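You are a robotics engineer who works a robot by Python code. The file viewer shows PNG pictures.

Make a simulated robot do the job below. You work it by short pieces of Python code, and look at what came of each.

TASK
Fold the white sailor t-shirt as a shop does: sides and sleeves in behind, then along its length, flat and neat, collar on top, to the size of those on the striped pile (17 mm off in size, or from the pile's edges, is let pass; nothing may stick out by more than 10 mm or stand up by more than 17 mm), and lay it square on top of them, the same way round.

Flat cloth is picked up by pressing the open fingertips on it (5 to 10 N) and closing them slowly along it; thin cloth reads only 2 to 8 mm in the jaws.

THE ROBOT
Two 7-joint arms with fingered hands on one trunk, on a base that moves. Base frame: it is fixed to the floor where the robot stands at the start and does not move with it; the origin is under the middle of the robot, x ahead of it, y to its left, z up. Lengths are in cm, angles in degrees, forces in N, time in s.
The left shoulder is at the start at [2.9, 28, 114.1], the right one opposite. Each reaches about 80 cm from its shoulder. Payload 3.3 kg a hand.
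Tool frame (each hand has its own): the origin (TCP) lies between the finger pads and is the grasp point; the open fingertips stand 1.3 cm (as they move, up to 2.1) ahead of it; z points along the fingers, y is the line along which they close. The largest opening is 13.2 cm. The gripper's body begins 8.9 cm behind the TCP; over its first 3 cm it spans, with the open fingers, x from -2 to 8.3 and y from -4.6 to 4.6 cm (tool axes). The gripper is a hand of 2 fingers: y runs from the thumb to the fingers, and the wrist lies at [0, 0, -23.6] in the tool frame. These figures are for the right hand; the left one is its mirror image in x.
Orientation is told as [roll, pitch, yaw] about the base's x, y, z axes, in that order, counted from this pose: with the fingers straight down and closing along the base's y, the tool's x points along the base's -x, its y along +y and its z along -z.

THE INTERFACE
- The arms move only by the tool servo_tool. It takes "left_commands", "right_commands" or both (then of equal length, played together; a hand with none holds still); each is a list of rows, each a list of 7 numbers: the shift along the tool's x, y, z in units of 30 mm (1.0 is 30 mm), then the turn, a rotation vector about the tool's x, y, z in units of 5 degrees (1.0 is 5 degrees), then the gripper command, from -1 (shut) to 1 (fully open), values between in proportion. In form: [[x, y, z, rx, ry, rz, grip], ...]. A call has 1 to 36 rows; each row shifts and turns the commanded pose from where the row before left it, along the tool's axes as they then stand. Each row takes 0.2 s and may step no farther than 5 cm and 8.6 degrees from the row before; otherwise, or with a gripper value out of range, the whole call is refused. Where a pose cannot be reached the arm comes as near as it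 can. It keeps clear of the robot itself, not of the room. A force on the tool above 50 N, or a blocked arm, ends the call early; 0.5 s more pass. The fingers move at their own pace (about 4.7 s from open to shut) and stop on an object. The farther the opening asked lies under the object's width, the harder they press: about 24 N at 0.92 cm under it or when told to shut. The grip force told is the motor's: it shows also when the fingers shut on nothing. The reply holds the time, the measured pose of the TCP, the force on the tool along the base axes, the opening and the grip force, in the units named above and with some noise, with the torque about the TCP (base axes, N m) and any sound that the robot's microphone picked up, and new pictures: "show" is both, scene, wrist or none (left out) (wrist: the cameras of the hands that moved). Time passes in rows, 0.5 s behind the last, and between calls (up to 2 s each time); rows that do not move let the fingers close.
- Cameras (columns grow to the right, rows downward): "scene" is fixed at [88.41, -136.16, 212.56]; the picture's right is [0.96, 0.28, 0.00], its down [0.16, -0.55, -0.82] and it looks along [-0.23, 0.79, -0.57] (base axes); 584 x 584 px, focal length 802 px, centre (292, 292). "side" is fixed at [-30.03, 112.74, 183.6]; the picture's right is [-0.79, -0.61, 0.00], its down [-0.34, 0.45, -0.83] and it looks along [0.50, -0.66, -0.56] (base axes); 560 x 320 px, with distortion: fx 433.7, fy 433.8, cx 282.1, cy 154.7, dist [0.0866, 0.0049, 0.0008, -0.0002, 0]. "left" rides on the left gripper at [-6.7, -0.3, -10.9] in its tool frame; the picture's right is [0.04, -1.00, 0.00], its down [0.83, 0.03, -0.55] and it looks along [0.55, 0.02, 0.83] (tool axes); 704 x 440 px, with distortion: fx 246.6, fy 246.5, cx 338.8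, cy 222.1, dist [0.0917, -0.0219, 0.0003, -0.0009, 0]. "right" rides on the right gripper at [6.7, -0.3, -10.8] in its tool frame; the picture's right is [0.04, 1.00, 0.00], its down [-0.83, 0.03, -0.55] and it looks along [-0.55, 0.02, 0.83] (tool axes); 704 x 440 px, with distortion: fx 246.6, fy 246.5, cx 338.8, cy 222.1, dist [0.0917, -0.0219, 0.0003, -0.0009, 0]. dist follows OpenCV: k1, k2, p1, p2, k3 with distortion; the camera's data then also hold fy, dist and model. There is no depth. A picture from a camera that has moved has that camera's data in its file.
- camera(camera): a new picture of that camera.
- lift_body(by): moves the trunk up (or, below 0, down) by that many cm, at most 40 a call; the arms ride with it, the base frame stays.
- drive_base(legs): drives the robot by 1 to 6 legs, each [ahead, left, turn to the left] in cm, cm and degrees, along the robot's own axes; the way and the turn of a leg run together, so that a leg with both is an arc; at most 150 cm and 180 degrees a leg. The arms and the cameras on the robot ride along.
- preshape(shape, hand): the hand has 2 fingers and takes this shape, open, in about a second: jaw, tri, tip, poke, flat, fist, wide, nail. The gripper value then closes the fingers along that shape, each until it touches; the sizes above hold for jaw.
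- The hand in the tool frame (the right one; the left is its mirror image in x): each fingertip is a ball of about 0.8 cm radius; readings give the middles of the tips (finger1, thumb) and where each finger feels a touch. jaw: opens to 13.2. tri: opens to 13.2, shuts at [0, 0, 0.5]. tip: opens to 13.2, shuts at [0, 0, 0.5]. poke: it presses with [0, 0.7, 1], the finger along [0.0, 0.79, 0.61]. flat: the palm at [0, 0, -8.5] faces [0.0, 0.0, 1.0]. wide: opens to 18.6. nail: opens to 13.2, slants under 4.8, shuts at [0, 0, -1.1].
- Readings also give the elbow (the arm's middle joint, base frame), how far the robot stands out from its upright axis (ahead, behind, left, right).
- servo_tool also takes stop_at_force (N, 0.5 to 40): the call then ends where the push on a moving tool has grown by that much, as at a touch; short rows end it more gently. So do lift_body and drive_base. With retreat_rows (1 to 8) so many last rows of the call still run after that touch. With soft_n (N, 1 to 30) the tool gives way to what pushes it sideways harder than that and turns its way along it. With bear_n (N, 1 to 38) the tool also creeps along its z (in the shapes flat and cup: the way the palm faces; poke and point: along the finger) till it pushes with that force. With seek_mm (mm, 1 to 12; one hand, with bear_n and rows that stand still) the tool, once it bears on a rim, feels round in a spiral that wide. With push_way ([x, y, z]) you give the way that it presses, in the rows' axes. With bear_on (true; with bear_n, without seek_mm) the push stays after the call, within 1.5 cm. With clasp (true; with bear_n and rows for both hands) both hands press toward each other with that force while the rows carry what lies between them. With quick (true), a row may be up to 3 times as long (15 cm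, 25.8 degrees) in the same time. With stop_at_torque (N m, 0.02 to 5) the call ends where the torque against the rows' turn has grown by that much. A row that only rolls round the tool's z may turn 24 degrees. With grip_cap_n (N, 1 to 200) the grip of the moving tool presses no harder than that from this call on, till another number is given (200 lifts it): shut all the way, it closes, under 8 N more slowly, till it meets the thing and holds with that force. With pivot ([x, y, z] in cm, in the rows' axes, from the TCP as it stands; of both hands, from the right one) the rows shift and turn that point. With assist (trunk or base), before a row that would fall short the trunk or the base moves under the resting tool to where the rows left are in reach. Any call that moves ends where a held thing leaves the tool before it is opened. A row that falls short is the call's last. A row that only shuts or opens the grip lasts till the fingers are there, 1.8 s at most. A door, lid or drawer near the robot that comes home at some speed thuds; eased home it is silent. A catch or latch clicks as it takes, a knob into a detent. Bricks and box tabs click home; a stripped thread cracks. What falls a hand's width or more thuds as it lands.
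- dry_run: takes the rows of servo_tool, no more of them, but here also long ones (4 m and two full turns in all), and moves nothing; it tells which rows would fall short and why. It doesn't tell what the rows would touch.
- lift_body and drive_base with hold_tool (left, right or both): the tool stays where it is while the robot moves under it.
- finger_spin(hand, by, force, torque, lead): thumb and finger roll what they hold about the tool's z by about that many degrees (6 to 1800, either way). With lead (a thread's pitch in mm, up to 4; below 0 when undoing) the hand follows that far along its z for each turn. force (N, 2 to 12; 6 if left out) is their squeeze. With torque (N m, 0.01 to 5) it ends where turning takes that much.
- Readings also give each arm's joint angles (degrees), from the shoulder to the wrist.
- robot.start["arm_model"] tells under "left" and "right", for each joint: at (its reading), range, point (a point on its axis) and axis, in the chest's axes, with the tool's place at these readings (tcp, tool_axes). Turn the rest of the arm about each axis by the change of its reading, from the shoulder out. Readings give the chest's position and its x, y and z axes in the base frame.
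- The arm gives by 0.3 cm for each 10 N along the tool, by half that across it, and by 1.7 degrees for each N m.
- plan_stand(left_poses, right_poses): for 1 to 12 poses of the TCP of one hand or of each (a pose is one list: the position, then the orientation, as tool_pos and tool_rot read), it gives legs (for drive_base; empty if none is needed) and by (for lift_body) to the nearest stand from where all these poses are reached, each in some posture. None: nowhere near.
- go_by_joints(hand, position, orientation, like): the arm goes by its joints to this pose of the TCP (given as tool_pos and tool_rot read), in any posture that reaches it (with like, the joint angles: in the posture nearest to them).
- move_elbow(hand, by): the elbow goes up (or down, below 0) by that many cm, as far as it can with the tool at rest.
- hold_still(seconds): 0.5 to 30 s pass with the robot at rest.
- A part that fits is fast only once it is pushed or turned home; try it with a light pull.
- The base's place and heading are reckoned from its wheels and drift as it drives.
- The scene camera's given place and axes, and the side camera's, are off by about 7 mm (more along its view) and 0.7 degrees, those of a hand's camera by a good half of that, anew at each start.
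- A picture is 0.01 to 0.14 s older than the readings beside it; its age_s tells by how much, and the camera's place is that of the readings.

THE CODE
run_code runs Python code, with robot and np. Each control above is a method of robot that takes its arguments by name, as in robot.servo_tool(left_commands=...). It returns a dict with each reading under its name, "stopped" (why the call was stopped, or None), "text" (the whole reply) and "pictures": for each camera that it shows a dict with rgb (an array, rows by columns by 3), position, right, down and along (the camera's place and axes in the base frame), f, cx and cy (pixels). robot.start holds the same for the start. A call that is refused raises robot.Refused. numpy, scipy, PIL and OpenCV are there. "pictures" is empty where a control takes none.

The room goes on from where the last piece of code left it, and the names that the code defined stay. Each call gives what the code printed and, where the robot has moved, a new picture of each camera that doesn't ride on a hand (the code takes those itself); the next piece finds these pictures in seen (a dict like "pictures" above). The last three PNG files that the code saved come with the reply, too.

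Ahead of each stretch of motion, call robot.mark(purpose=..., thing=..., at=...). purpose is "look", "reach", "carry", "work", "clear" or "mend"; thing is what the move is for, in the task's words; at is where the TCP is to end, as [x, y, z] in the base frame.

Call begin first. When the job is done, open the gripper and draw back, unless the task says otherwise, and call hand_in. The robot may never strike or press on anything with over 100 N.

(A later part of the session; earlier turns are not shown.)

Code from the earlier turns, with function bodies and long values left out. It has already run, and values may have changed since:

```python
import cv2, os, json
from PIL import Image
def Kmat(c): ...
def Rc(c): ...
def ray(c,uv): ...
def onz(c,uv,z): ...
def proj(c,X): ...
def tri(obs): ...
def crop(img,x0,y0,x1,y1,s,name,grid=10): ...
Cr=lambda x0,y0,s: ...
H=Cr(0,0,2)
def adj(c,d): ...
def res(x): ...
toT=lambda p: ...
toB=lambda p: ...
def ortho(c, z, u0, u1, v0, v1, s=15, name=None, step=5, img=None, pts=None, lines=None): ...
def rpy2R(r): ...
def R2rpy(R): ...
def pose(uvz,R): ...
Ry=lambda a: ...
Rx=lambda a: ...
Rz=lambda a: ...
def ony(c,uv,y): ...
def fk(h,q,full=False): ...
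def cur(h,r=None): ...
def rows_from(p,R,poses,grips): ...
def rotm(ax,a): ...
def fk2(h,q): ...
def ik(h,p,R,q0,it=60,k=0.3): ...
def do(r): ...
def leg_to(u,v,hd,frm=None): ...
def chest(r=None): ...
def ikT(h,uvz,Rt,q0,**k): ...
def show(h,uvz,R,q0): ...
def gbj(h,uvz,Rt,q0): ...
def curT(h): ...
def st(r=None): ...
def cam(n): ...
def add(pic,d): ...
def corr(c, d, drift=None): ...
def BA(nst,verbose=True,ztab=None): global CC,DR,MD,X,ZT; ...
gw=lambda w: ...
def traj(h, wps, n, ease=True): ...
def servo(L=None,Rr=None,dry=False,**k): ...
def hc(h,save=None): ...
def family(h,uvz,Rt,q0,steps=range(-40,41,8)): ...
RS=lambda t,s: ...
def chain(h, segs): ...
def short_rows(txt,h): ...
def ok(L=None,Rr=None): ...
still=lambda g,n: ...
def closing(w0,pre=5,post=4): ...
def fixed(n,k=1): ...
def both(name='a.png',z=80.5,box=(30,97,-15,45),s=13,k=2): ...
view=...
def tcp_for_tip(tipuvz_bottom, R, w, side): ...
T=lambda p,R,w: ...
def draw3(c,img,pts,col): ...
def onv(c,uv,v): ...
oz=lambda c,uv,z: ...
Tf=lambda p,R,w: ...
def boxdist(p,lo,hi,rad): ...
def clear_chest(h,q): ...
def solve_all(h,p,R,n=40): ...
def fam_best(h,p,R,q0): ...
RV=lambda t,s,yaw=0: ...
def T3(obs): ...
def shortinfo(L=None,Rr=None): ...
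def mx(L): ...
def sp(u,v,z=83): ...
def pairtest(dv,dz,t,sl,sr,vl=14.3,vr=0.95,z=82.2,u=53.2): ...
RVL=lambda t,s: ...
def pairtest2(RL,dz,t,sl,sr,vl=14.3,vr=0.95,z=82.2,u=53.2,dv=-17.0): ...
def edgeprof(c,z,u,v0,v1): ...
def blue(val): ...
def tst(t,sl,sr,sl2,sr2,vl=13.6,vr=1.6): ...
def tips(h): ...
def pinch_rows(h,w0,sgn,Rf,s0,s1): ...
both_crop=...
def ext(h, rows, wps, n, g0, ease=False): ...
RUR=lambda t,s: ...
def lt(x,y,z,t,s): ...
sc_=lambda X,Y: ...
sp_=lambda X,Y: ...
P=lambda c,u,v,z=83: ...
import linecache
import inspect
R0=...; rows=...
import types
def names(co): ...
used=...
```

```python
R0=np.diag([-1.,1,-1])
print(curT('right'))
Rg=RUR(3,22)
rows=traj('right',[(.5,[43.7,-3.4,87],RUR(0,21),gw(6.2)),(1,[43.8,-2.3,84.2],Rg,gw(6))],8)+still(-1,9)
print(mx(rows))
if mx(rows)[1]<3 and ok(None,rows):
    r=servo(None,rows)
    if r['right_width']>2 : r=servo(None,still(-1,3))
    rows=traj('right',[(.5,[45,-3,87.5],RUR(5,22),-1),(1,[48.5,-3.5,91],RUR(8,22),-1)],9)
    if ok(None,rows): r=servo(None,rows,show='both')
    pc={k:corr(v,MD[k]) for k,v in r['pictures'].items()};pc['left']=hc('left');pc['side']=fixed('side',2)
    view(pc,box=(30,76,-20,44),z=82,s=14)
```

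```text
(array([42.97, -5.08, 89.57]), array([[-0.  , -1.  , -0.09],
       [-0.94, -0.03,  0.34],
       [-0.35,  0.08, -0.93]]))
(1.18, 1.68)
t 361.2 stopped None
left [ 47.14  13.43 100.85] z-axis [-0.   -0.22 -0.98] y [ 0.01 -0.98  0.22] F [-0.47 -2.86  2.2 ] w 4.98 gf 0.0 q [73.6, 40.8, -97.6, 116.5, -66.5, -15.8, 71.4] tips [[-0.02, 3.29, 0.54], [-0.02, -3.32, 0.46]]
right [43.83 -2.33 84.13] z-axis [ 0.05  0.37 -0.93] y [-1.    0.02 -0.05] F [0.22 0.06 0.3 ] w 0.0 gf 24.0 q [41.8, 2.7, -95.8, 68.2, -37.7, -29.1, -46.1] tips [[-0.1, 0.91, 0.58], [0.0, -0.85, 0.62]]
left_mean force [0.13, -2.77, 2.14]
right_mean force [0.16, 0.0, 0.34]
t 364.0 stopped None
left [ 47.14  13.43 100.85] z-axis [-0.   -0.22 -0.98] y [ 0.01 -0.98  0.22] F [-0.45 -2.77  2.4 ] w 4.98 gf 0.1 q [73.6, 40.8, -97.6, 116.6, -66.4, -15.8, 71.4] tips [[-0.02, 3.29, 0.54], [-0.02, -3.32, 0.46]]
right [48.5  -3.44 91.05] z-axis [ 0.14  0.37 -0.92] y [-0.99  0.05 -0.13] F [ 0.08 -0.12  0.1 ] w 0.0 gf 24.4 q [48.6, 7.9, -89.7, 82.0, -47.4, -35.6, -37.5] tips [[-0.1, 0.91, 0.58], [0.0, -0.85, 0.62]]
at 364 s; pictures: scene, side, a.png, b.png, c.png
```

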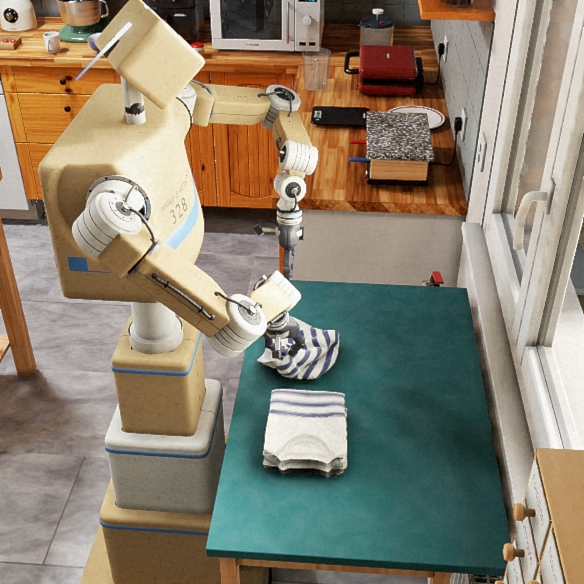

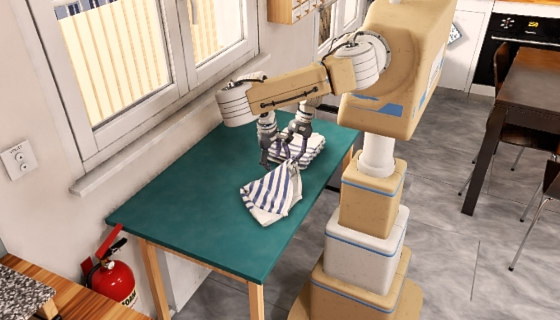

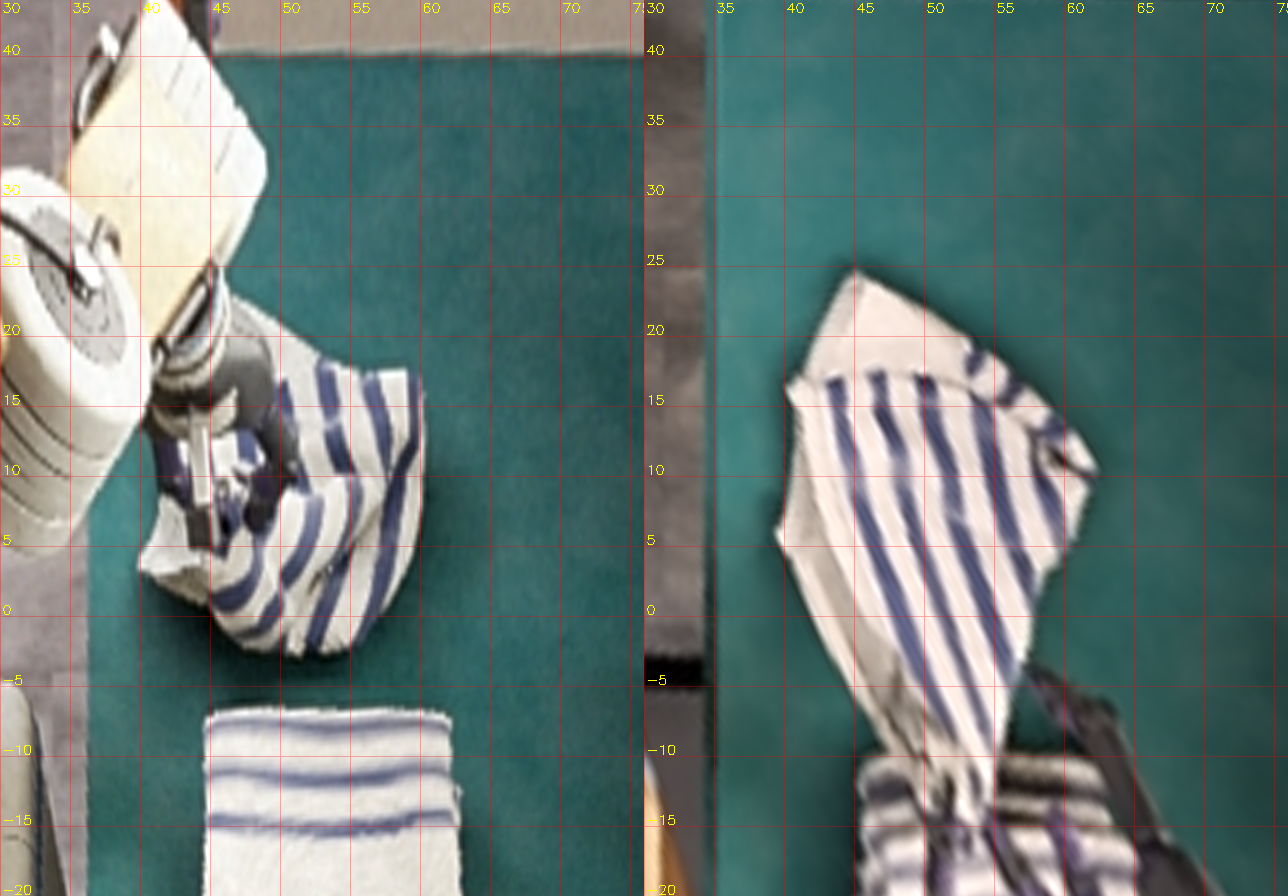

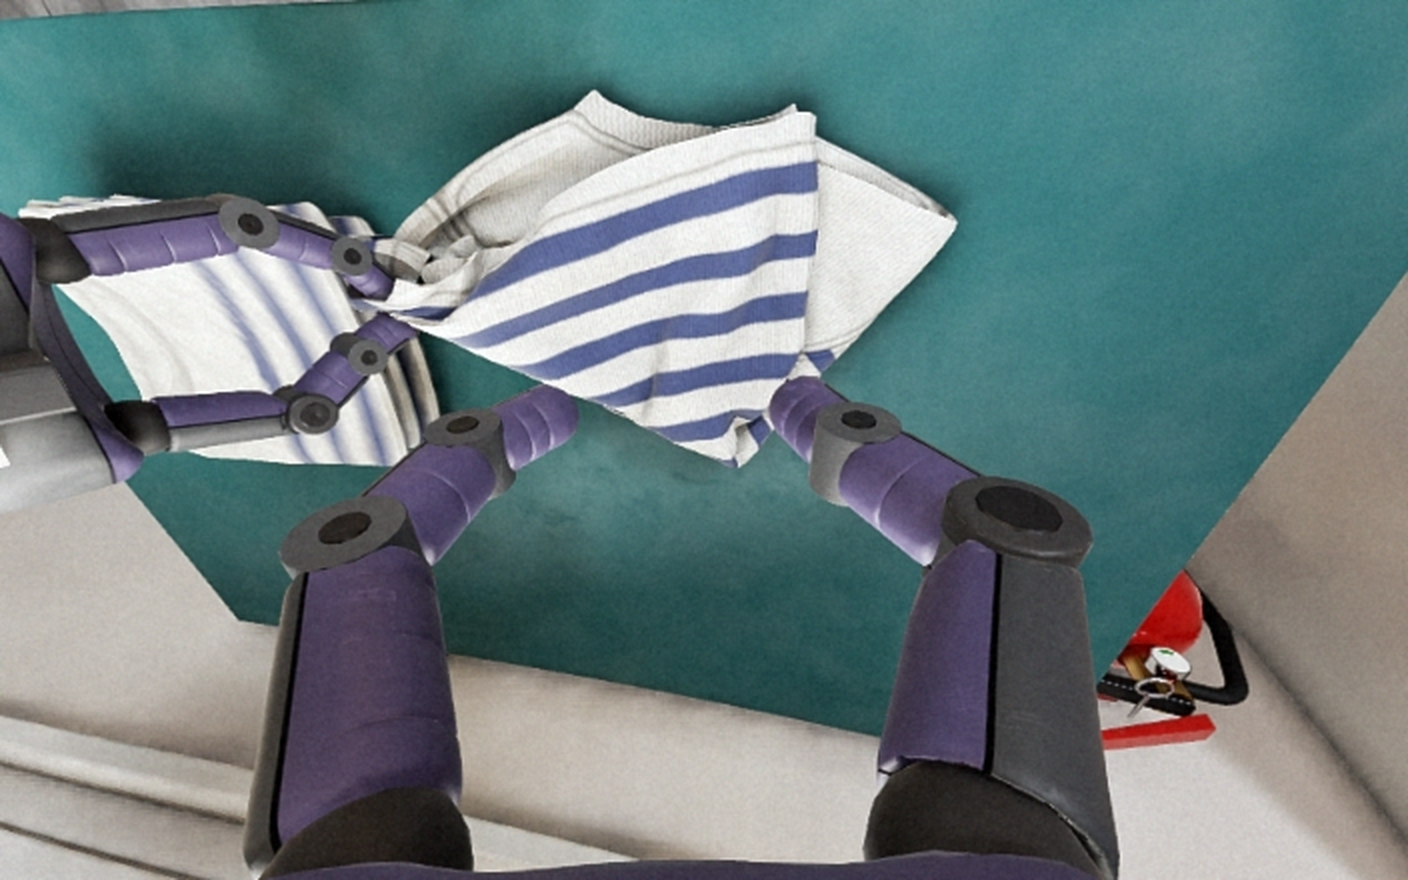

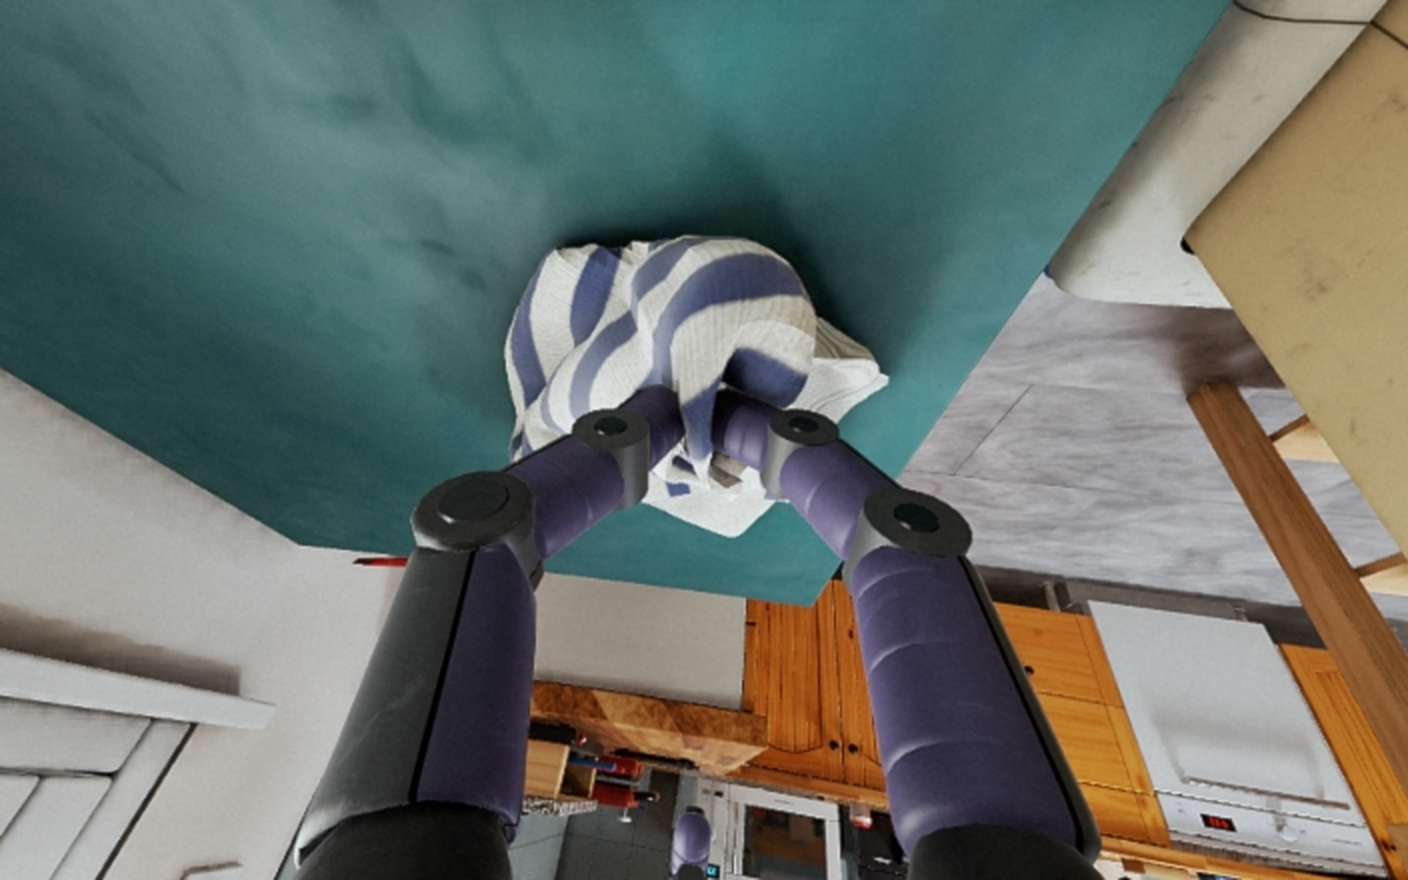

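```python
cs=[hc('left') for _ in range(2)]
cl=dict(cs[0]);cl['rgb']=np.mean([c['rgb'] for c in cs],0).astype(np.uint8);pc['left']=cl
c=cl['rgb'][35:185,160:340]
Image.fromarray(cv2.resize(c,(1440,1200),interpolation=cv2.INTER_CUBIC)).save('b.png')
c=pc['right']['rgb'][105:285,240:460]
Image.fromarray(cv2.resize(c,(1320,1080),interpolation=cv2.INTER_CUBIC)).save('c.png')
both_crop([47,0,85])
print(T3([(cl,H(593,91)),(pc['right'],H(887,379))]))
```

```text
(array([40.01,  4.8 , 80.81]), [0.0, 0.0])
at 364 s; pictures: b.png, c.png, a.png
```

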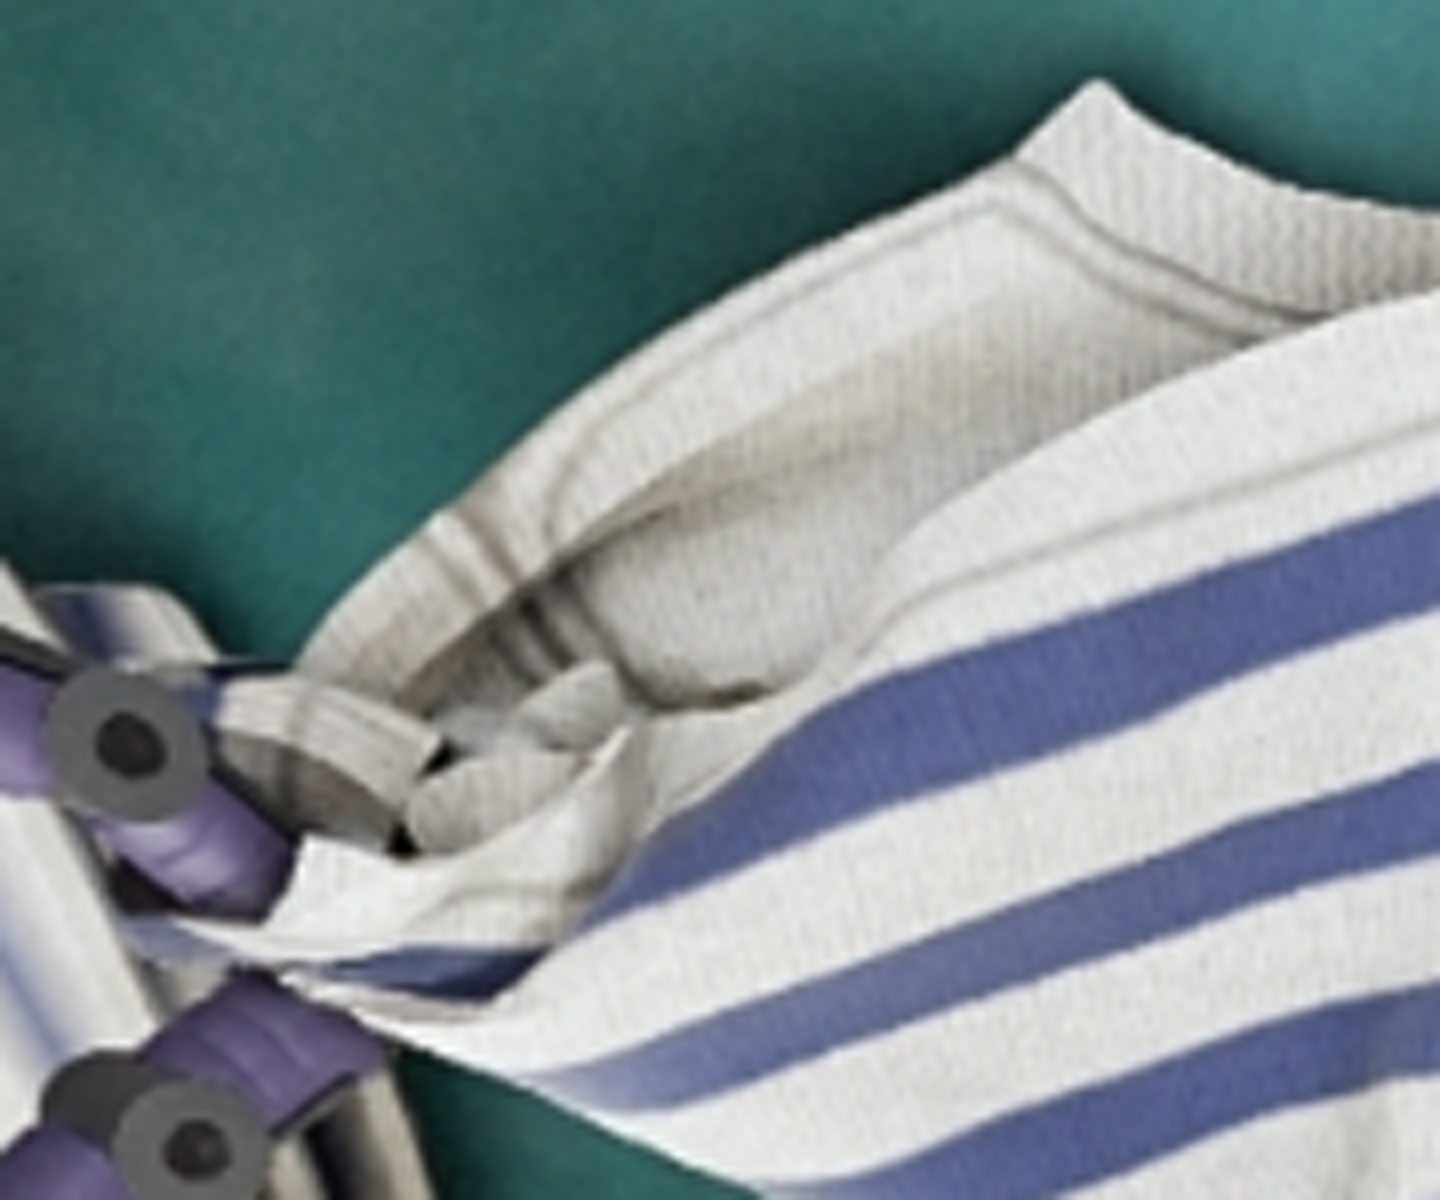

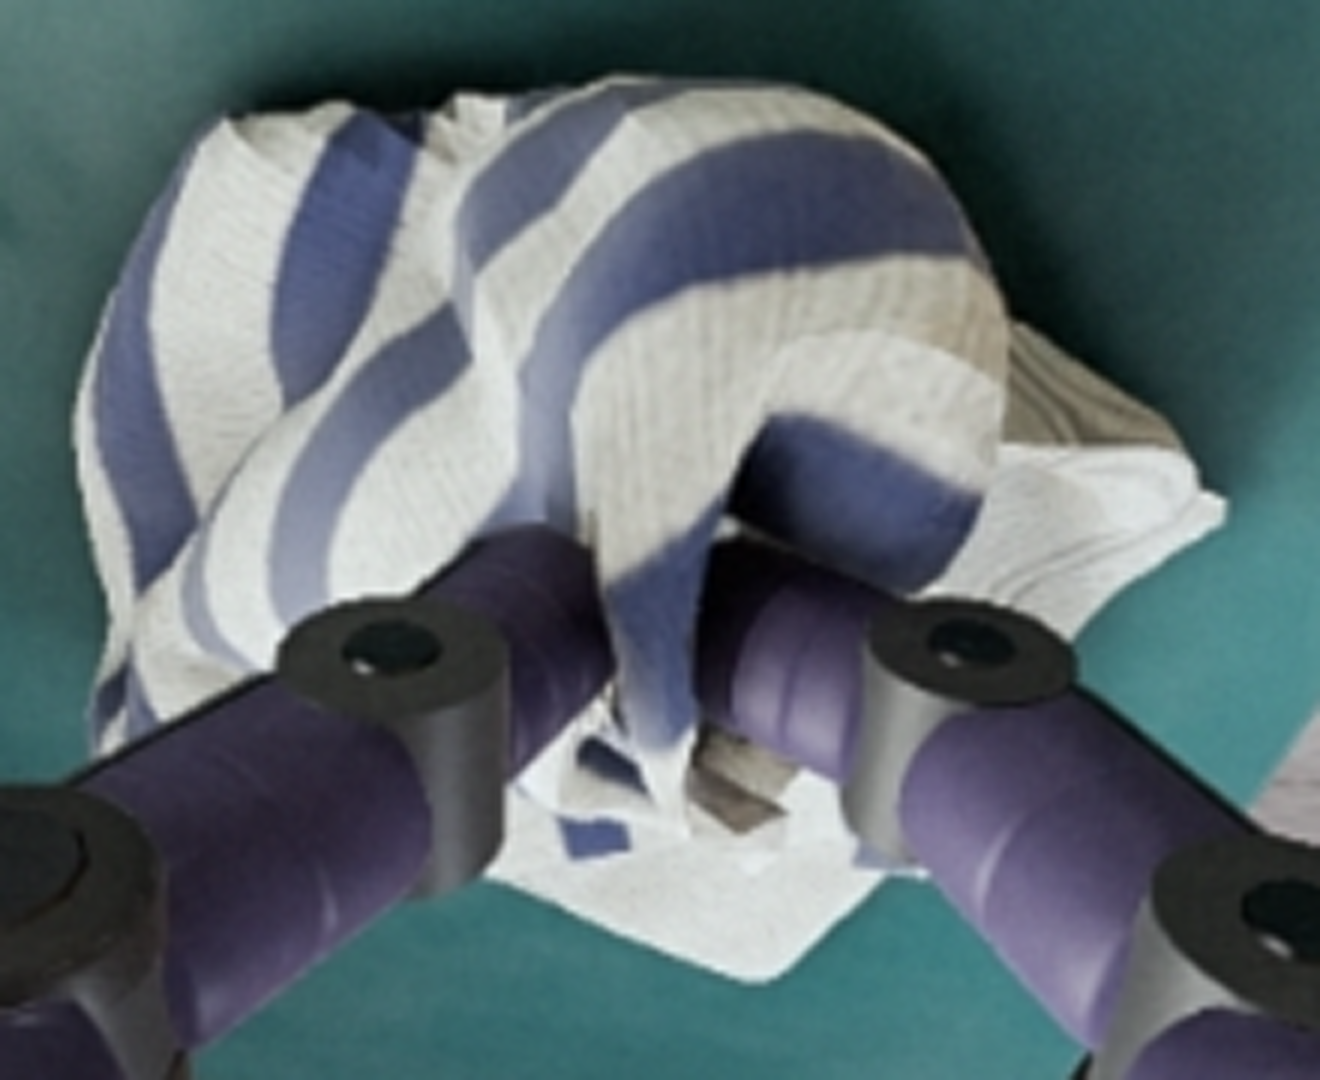

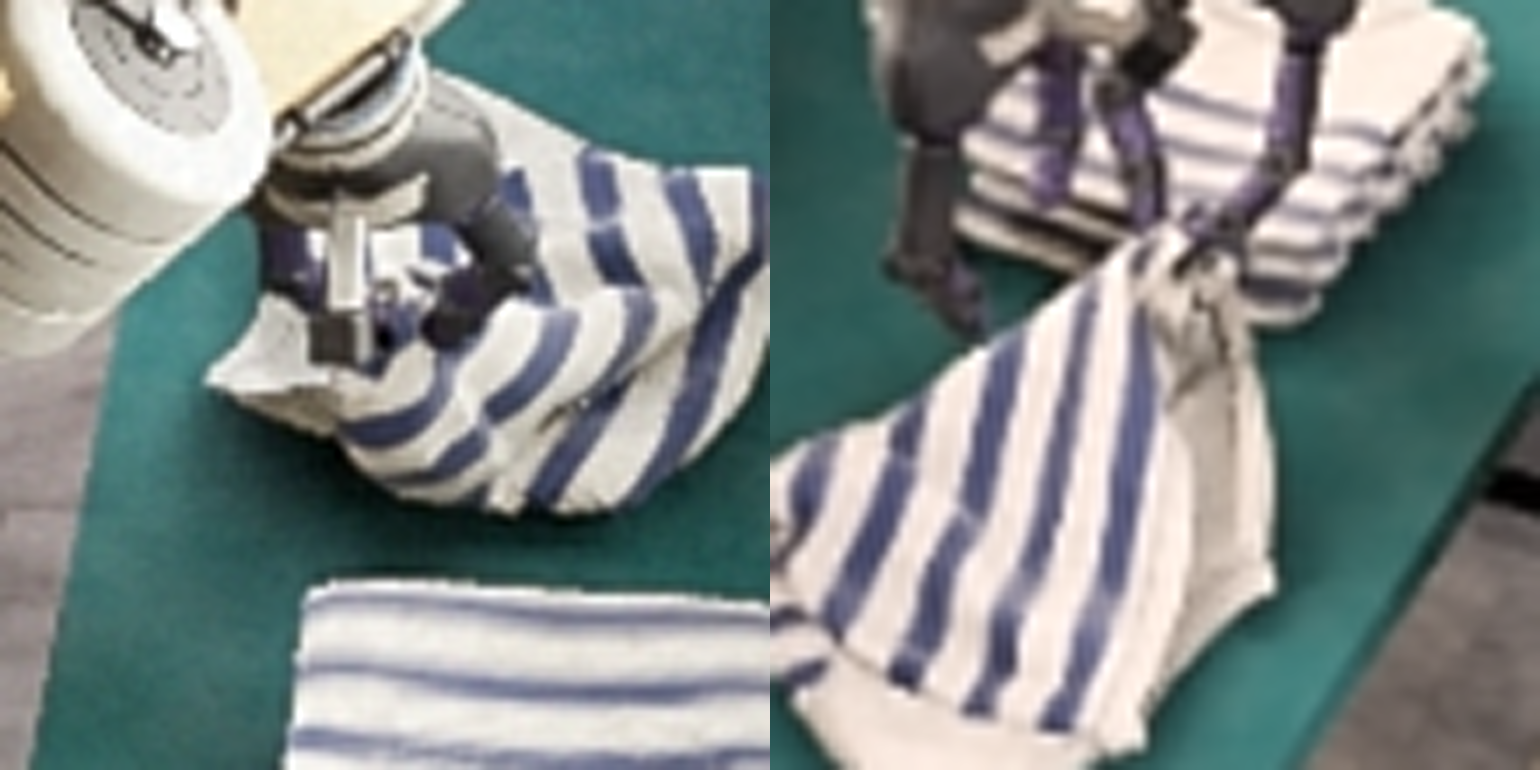

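```python
Rl=RVL(-4,-18)
rows=traj('left',[(.6,[41.6,6.8,88.5],RVL(-4,-17),gw(1.5)),(1,[41.7,4.6,82.6],Rl,-1)],18)+still(-1,2)
print(mx(rows))
if ok(rows):
    robot.mark(purpose='mend',thing='shoulder of the white sailor t-shirt',at=list(map(float,toB([41.7,4.6,82]))))
    r=servo(rows)
    r=servo(still(-1,7),None,bear_n=10,bear_on=True)
    rows=traj('right',[(1,[60,-4,92.5],RUR(14,22),-1)],16)
    if ok(None,rows):
        r=servo(None,rows,stop_at_force=5,show='both')
    pc={k:corr(v,MD[k]) for k,v in r['pictures'].items()};pc['left']=hc('left');pc['side']=fixed('side',2)
    view(pc,box=(30,76,-20,44),z=82,s=14);both_crop([50,2,85])
```

```text
(2.0, 0.83)
t 369.4 stopped None
left [41.68  4.39 82.59] z-axis [-0.07 -0.31 -0.95] y [-0.   -0.95  0.31] F [ 0.37 -2.22  2.1 ] w 0.0 gf 24.2 q [47.6, 21.8, -105.0, 81.6, -38.6, -19.5, 46.9] tips [[-0.03, 0.63, 0.69], [0.04, -0.4, 0.49]]
right [48.46 -3.49 91.02] z-axis [ 0.14  0.37 -0.92] y [-0.99  0.05 -0.13] F [-0.08  0.12  0.1 ] w 0.0 gf 23.7 q [48.6, 7.9, -89.7, 82.0, -47.4, -35.6, -37.4] tips [[-0.1, 0.91, 0.58], [0.0, -0.85, 0.62]]
left_mean force [0.59, -2.78, 1.93]
right_mean force [-0.01, 0.04, 0.18]
t 371.0 stopped None
left [41.63  4.07 81.59] z-axis [-0.07 -0.31 -0.95] y [ 0.   -0.95  0.31] F [-0.18 -0.88  9.1 ] w 0.0 gf 24.2 q [46.5, 20.3, -105.3, 78.4, -37.4, -18.6, 45.5] tips [[-0.03, 0.63, 0.69], [0.0, -0.26, 0.36]]
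right [48.45 -3.48 91.02] z-axis [ 0.14  0.37 -0.92] y [-0.99  0.05 -0.13] F [-0.29  0.06 -0.1 ] w 0.0 gf 23.9 q [48.6, 7.9, -89.7, 82.0, -47.4, -35.6, -37.5] tips [[-0.1, 0.91, 0.58], [0.0, -0.85, 0.62]]
left_mean force [0.52, -2.46, 3.33]
right_mean force [-0.07, 0.05, 0.2]
t 376.6 stopped None
left [41.66  4.01 81.55] z-axis [-0.07 -0.31 -0.95] y [ 0.   -0.95  0.31] F [-0.63 -1.1  10.4 ] w 0.0 gf 24.0 q [46.5, 20.1, -105.2, 78.2, -37.5, -18.6, 45.5] tips [[-0.03, 0.63, 0.69], [0.0, -0.26, 0.36]]
right [60.03 -4.01 92.52] z-axis [ 0.24  0.36 -0.9 ] y [-0.97  0.09 -0.22] F [-0.47  0.2  -0.3 ] w 0.0 gf 24.0 q [56.0, 2.7, -87.9, 61.3, -43.6, -25.1, -47.6] tips [[-0.1, 0.91, 0.58], [0.0, -0.85, 0.62]]
at 377 s; pictures: scene, side, b.png, c.png, a.png
```

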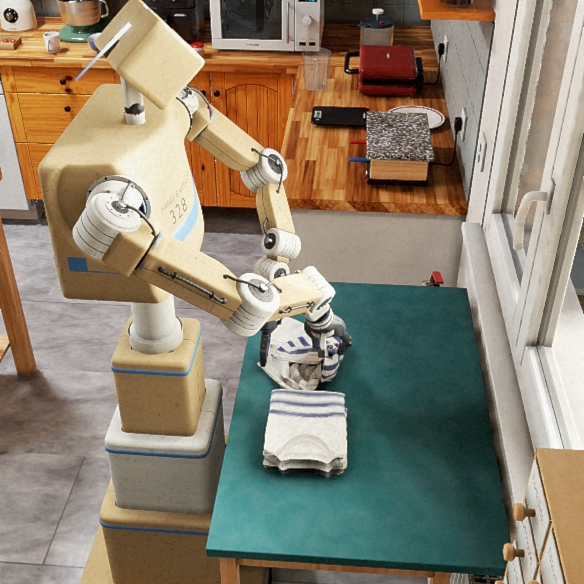

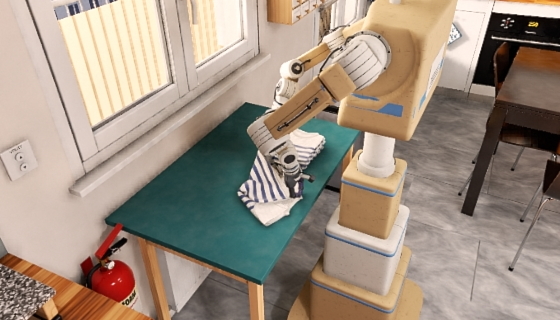

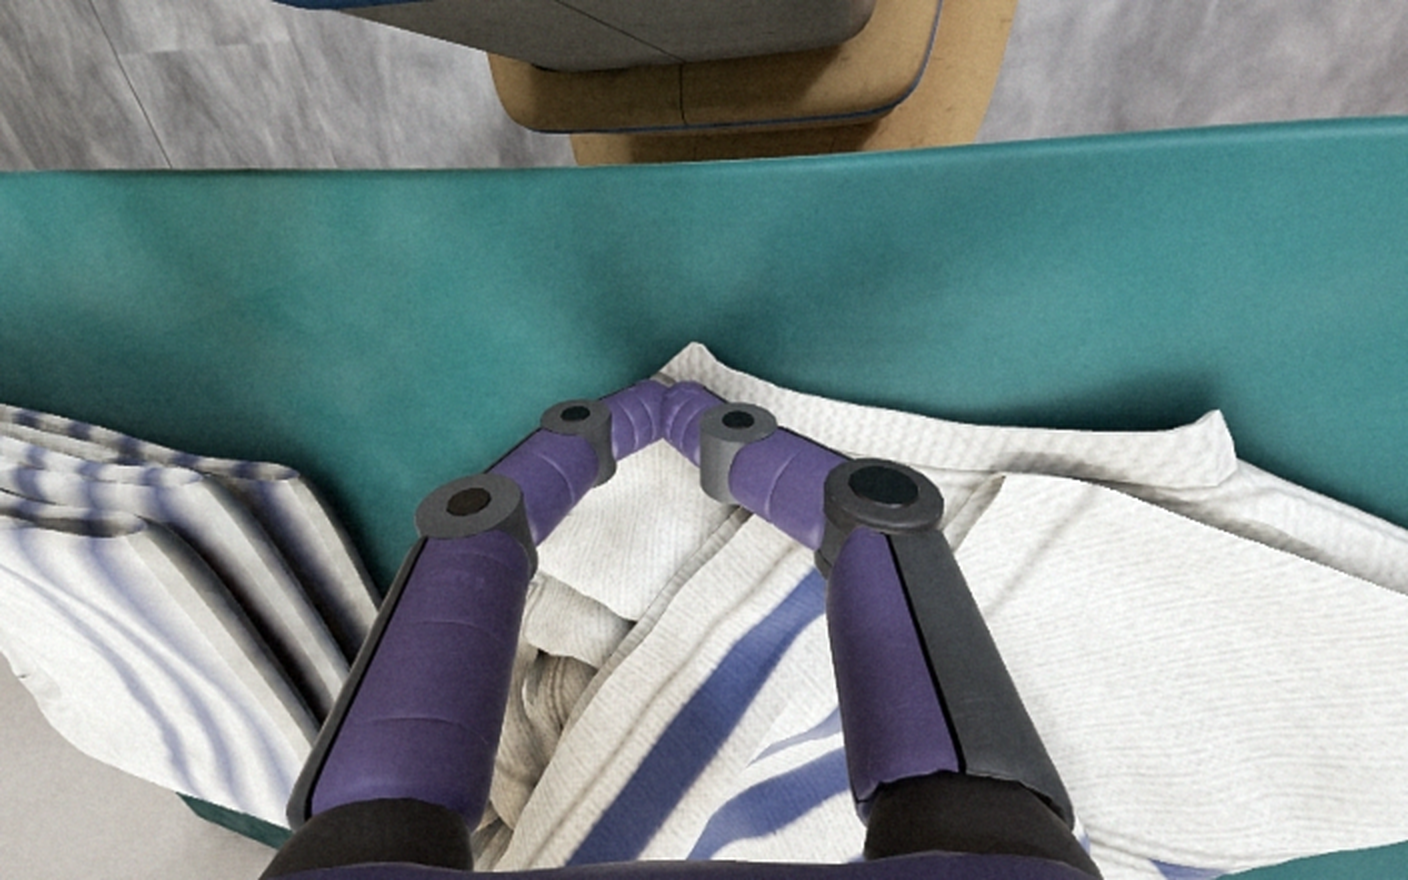

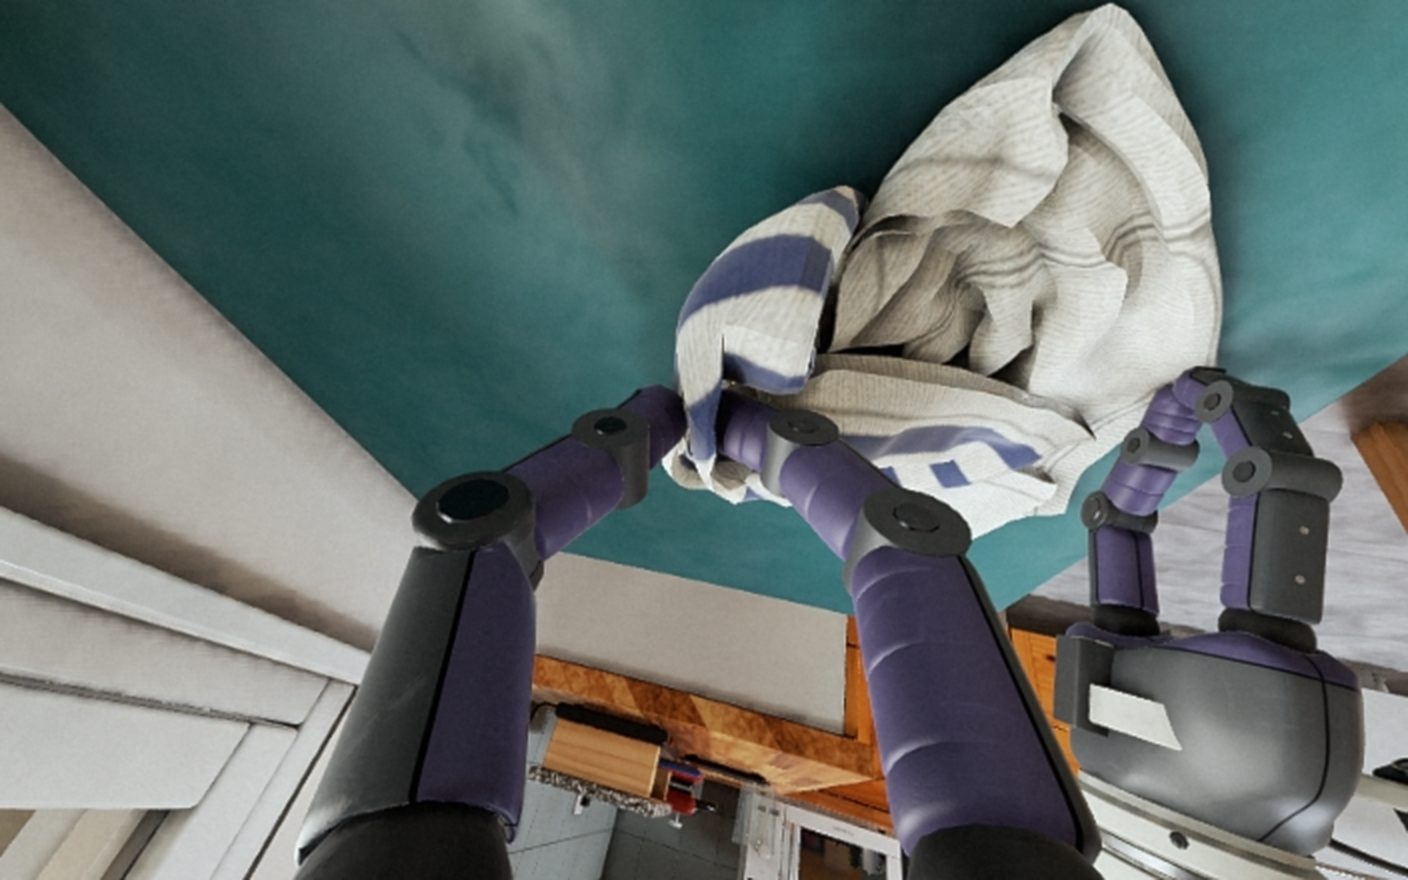

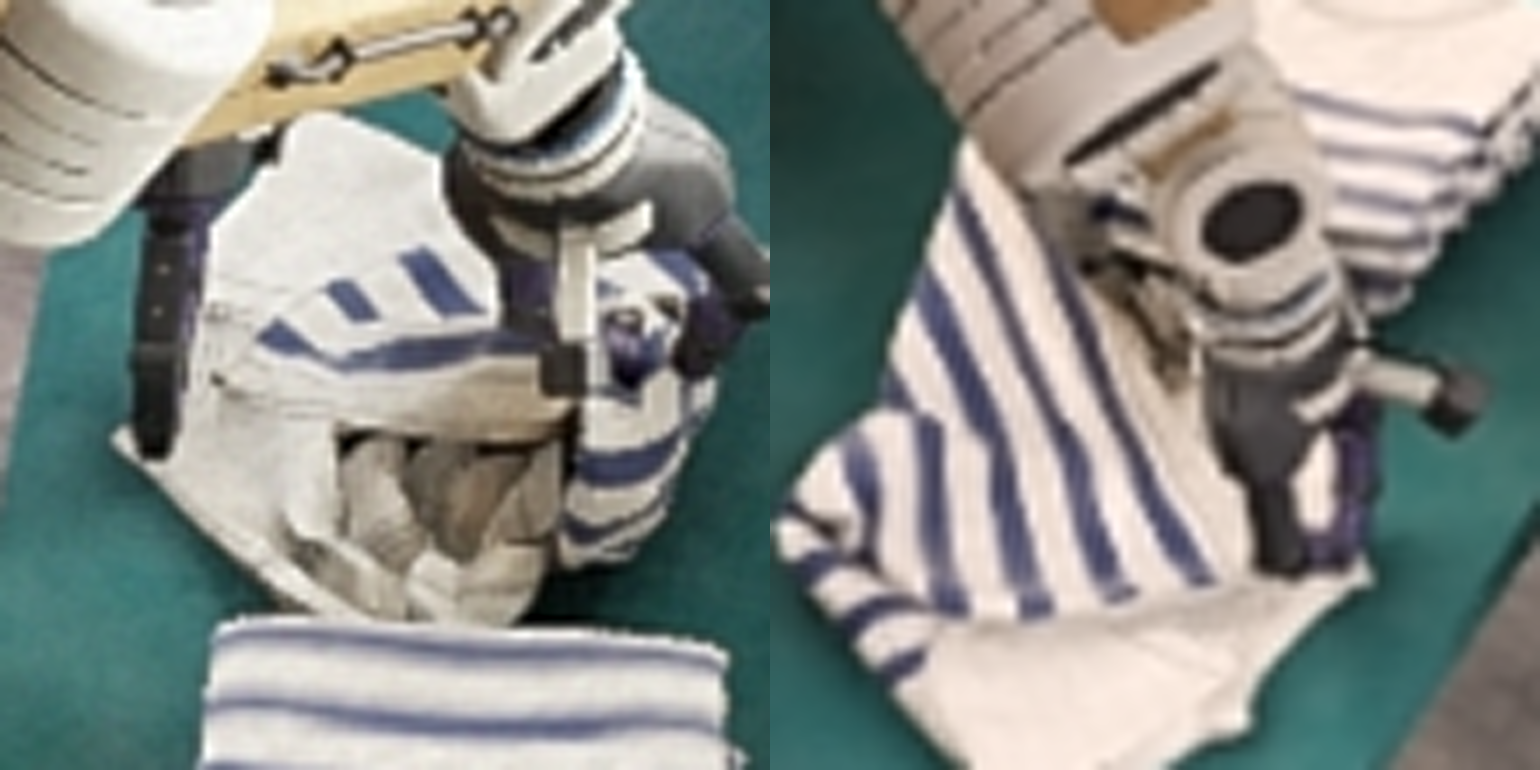

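```python
best=None
for e,t_,s_ in[([77,-2,85],36,26),([75,-2,85],34,26),([74,-3,85],32,25),([72,-3,85],30,25),([70,-4,85],28,25)]:
    rows=traj('right',[(.5,[(60+e[0])/2+1,-3.3,91],RUR((14+t_)/2,24),-1),(1,e,RUR(t_,s_),-1)],16)
    if ok(None,rows): best=rows;print(e);break
if best:
    robot.mark(purpose='mend',thing='hem of the white sailor t-shirt',at=list(map(float,toB(e))))
    r=servo(None,best,show='both')
    pc={k:corr(v,MD[k]) for k,v in r['pictures'].items()};pc['left']=hc('left');pc['side']=fixed('side',2)
    view(pc,box=(34,86,-20,36),z=82,s=13)
```

```text
right hand would fall short: row 9, 10, 11, 12, 13, 14, 15, 16 (row 9: the arm is stretched; short by 1.8 cm and 2.0 degrees; the last pose is in reach with the trunk moved by -25.0 cm; with assist the robot looks for a place from which the rows are in reach)
right fingertips at the last pose, as now bent (base frame): [[75.5, 13.4, 84.2], [76.9, 13.3, 85.1]]
right hand would fall short: row 9, 10, 11, 12, 13, 14, 15, 16 (row 9: the arm would meet the robot's body; short by 0.9 cm and 1.0 degrees; the last pose is in reach with the trunk moved by -20.0 cm; with assist the robot looks for a place from which the rows are in reach)
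right fingertips at the last pose, as now bent (base frame): [[73.5, 13.0, 84.2], [74.9, 12.9, 85.1]]
right hand would fall short: row 9, 10, 11, 12, 13, 14, 15, 16 (row 9: the arm would meet the robot's body; short by 0.6 cm and 1.0 degrees; the last pose is in reach with the trunk moved by -20.0 cm; with assist the robot looks for a place from which the rows are in reach)
right fingertips at the last pose, as now bent (base frame): [[72.6, 11.9, 84.2], [74.1, 11.8, 85.0]]
right hand would fall short: row 10, 11, 12, 13, 14, 15, 16 (row 10: the arm would meet the robot's body; short by 1.0 cm and 1.0 degrees; the last pose is in reach with the trunk moved by -15.0 cm; with assist the robot looks for a place from which the rows are in reach)
right fingertips at the last pose, as now bent (base frame): [[70.7, 11.4, 84.2], [72.2, 11.4, 85.0]]
right hand would fall short: row 11, 12, 13, 14, 15, 16 (row 11: the arm is stretched; short by 1.1 cm and 1.0 degrees; the last pose is in reach with the trunk moved by -15.0 cm; with assist the robot looks for a place from which the rows are in reach)
right fingertips at the last pose, as now bent (base frame): [[68.9, 10.1, 84.2], [70.4, 10.0, 84.9]]
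at 377 s; pictures: scene, side
```

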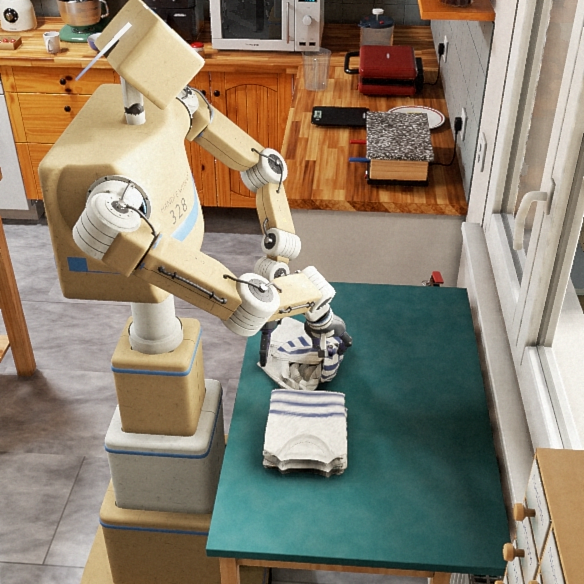

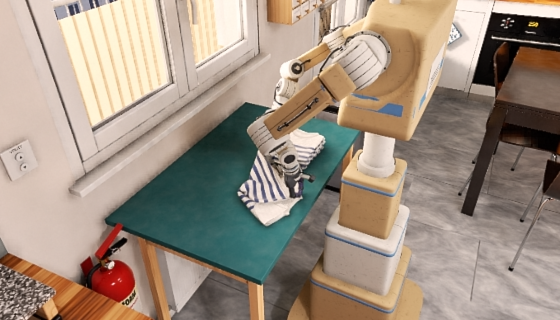

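```python
Rr=traj('right',[(.6,[67,-4,93],RUR(26,24),-1),(1,[67,-4,93],RUR(26,24),-1)],20,ease=False)
for x in Rr:x[6]=-1
for nm,Rl in[('RS',RS(0,-15)),('RS2',RS(-8,-22)),('y60',Rx(-15)@Rz(60)@RVL(0,0))]:
    L=traj('left',[(.25,[41.8,4,86],RVL(-4,-18),gw(1)),(1,[46,-3,89],Rl,gw(5))],20)
    L2=ext('left',L,[(1,[47,-5.5,82.3],Rl,gw(5))],8,gw(5))
    print(nm,mx(L2),ok(L2,Rr+still(-1,8)))
print(RS(0,0),Rz(90)@RVL(0,0))
```

```text
RS (0.96, 10.36) True
RS2 (0.96, 10.3) True
y60 (0.96, 6.92) True
[[ 0.  1.  0.]
 [ 1.  0.  0.]
 [ 0.  0. -1.]] [[ 0.  1.  0.]
 [ 1. -0.  0.]
 [ 0.  0. -1.]]
at 377 s; pictures: scene, side
```

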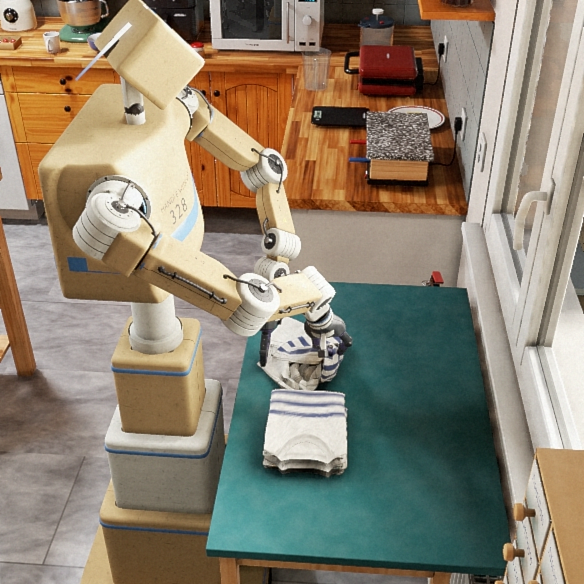

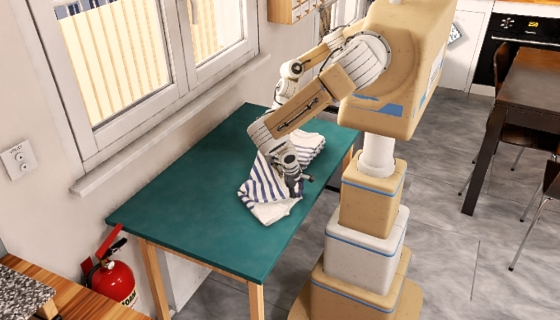

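```python
n=24
Rr=traj('right',[(.5,[67,-4,93],RUR(26,24),-1),(1,[67,-4,93],RUR(26,24),-1)],n,ease=False)
for x in Rr:x[6]=-1
L=traj('left',[(.2,[41.8,4,85.5],Rx(-18)@Rz(6)@RVL(-3,0),gw(1)),(1,[46,-2.5,88.5],RS(0,-15),gw(5))],n)
print(mx(L),mx(Rr))
if mx(L)[1]<8.5 and ok(L,Rr):
    robot.mark(purpose='mend',thing='sleeve of the white sailor t-shirt',at=list(map(float,toB([47,-5,82]))))
    r=servo(L,Rr,show='both')
    pc={k:corr(v,MD[k]) for k,v in r['pictures'].items()};pc['side']=fixed('side',2)
    view(pc,box=(34,76,-16,32),z=82,s=15)
```

```text
(0.72, 7.09) (0.87, 1.53)
t 382.0 stopped None
left [45.93 -2.58 88.32] z-axis [-0.   -0.26 -0.97] y [ 1.  0. -0.] F [ 0.49 -1.63  0.9 ] w 4.95 gf 0.1 q [41.3, 10.7, -77.3, 78.2, -62.2, -37.0, 136.2] tips [[-0.02, 3.33, 0.49], [0.08, -3.31, 0.51]]
right [67.   -4.08 93.01] z-axis [ 0.44  0.36 -0.82] y [-0.9   0.18 -0.41] F [ 0.04  0.2  -0.4 ] w 0.0 gf 23.5 q [55.7, 0.7, -91.4, 53.1, -27.4, -25.4, -54.5] tips [[-0.1, 0.91, 0.58], [-0.02, -0.93, 0.57]]
at 382 s; pictures: scene, side, a.png, b.png, c.png
```

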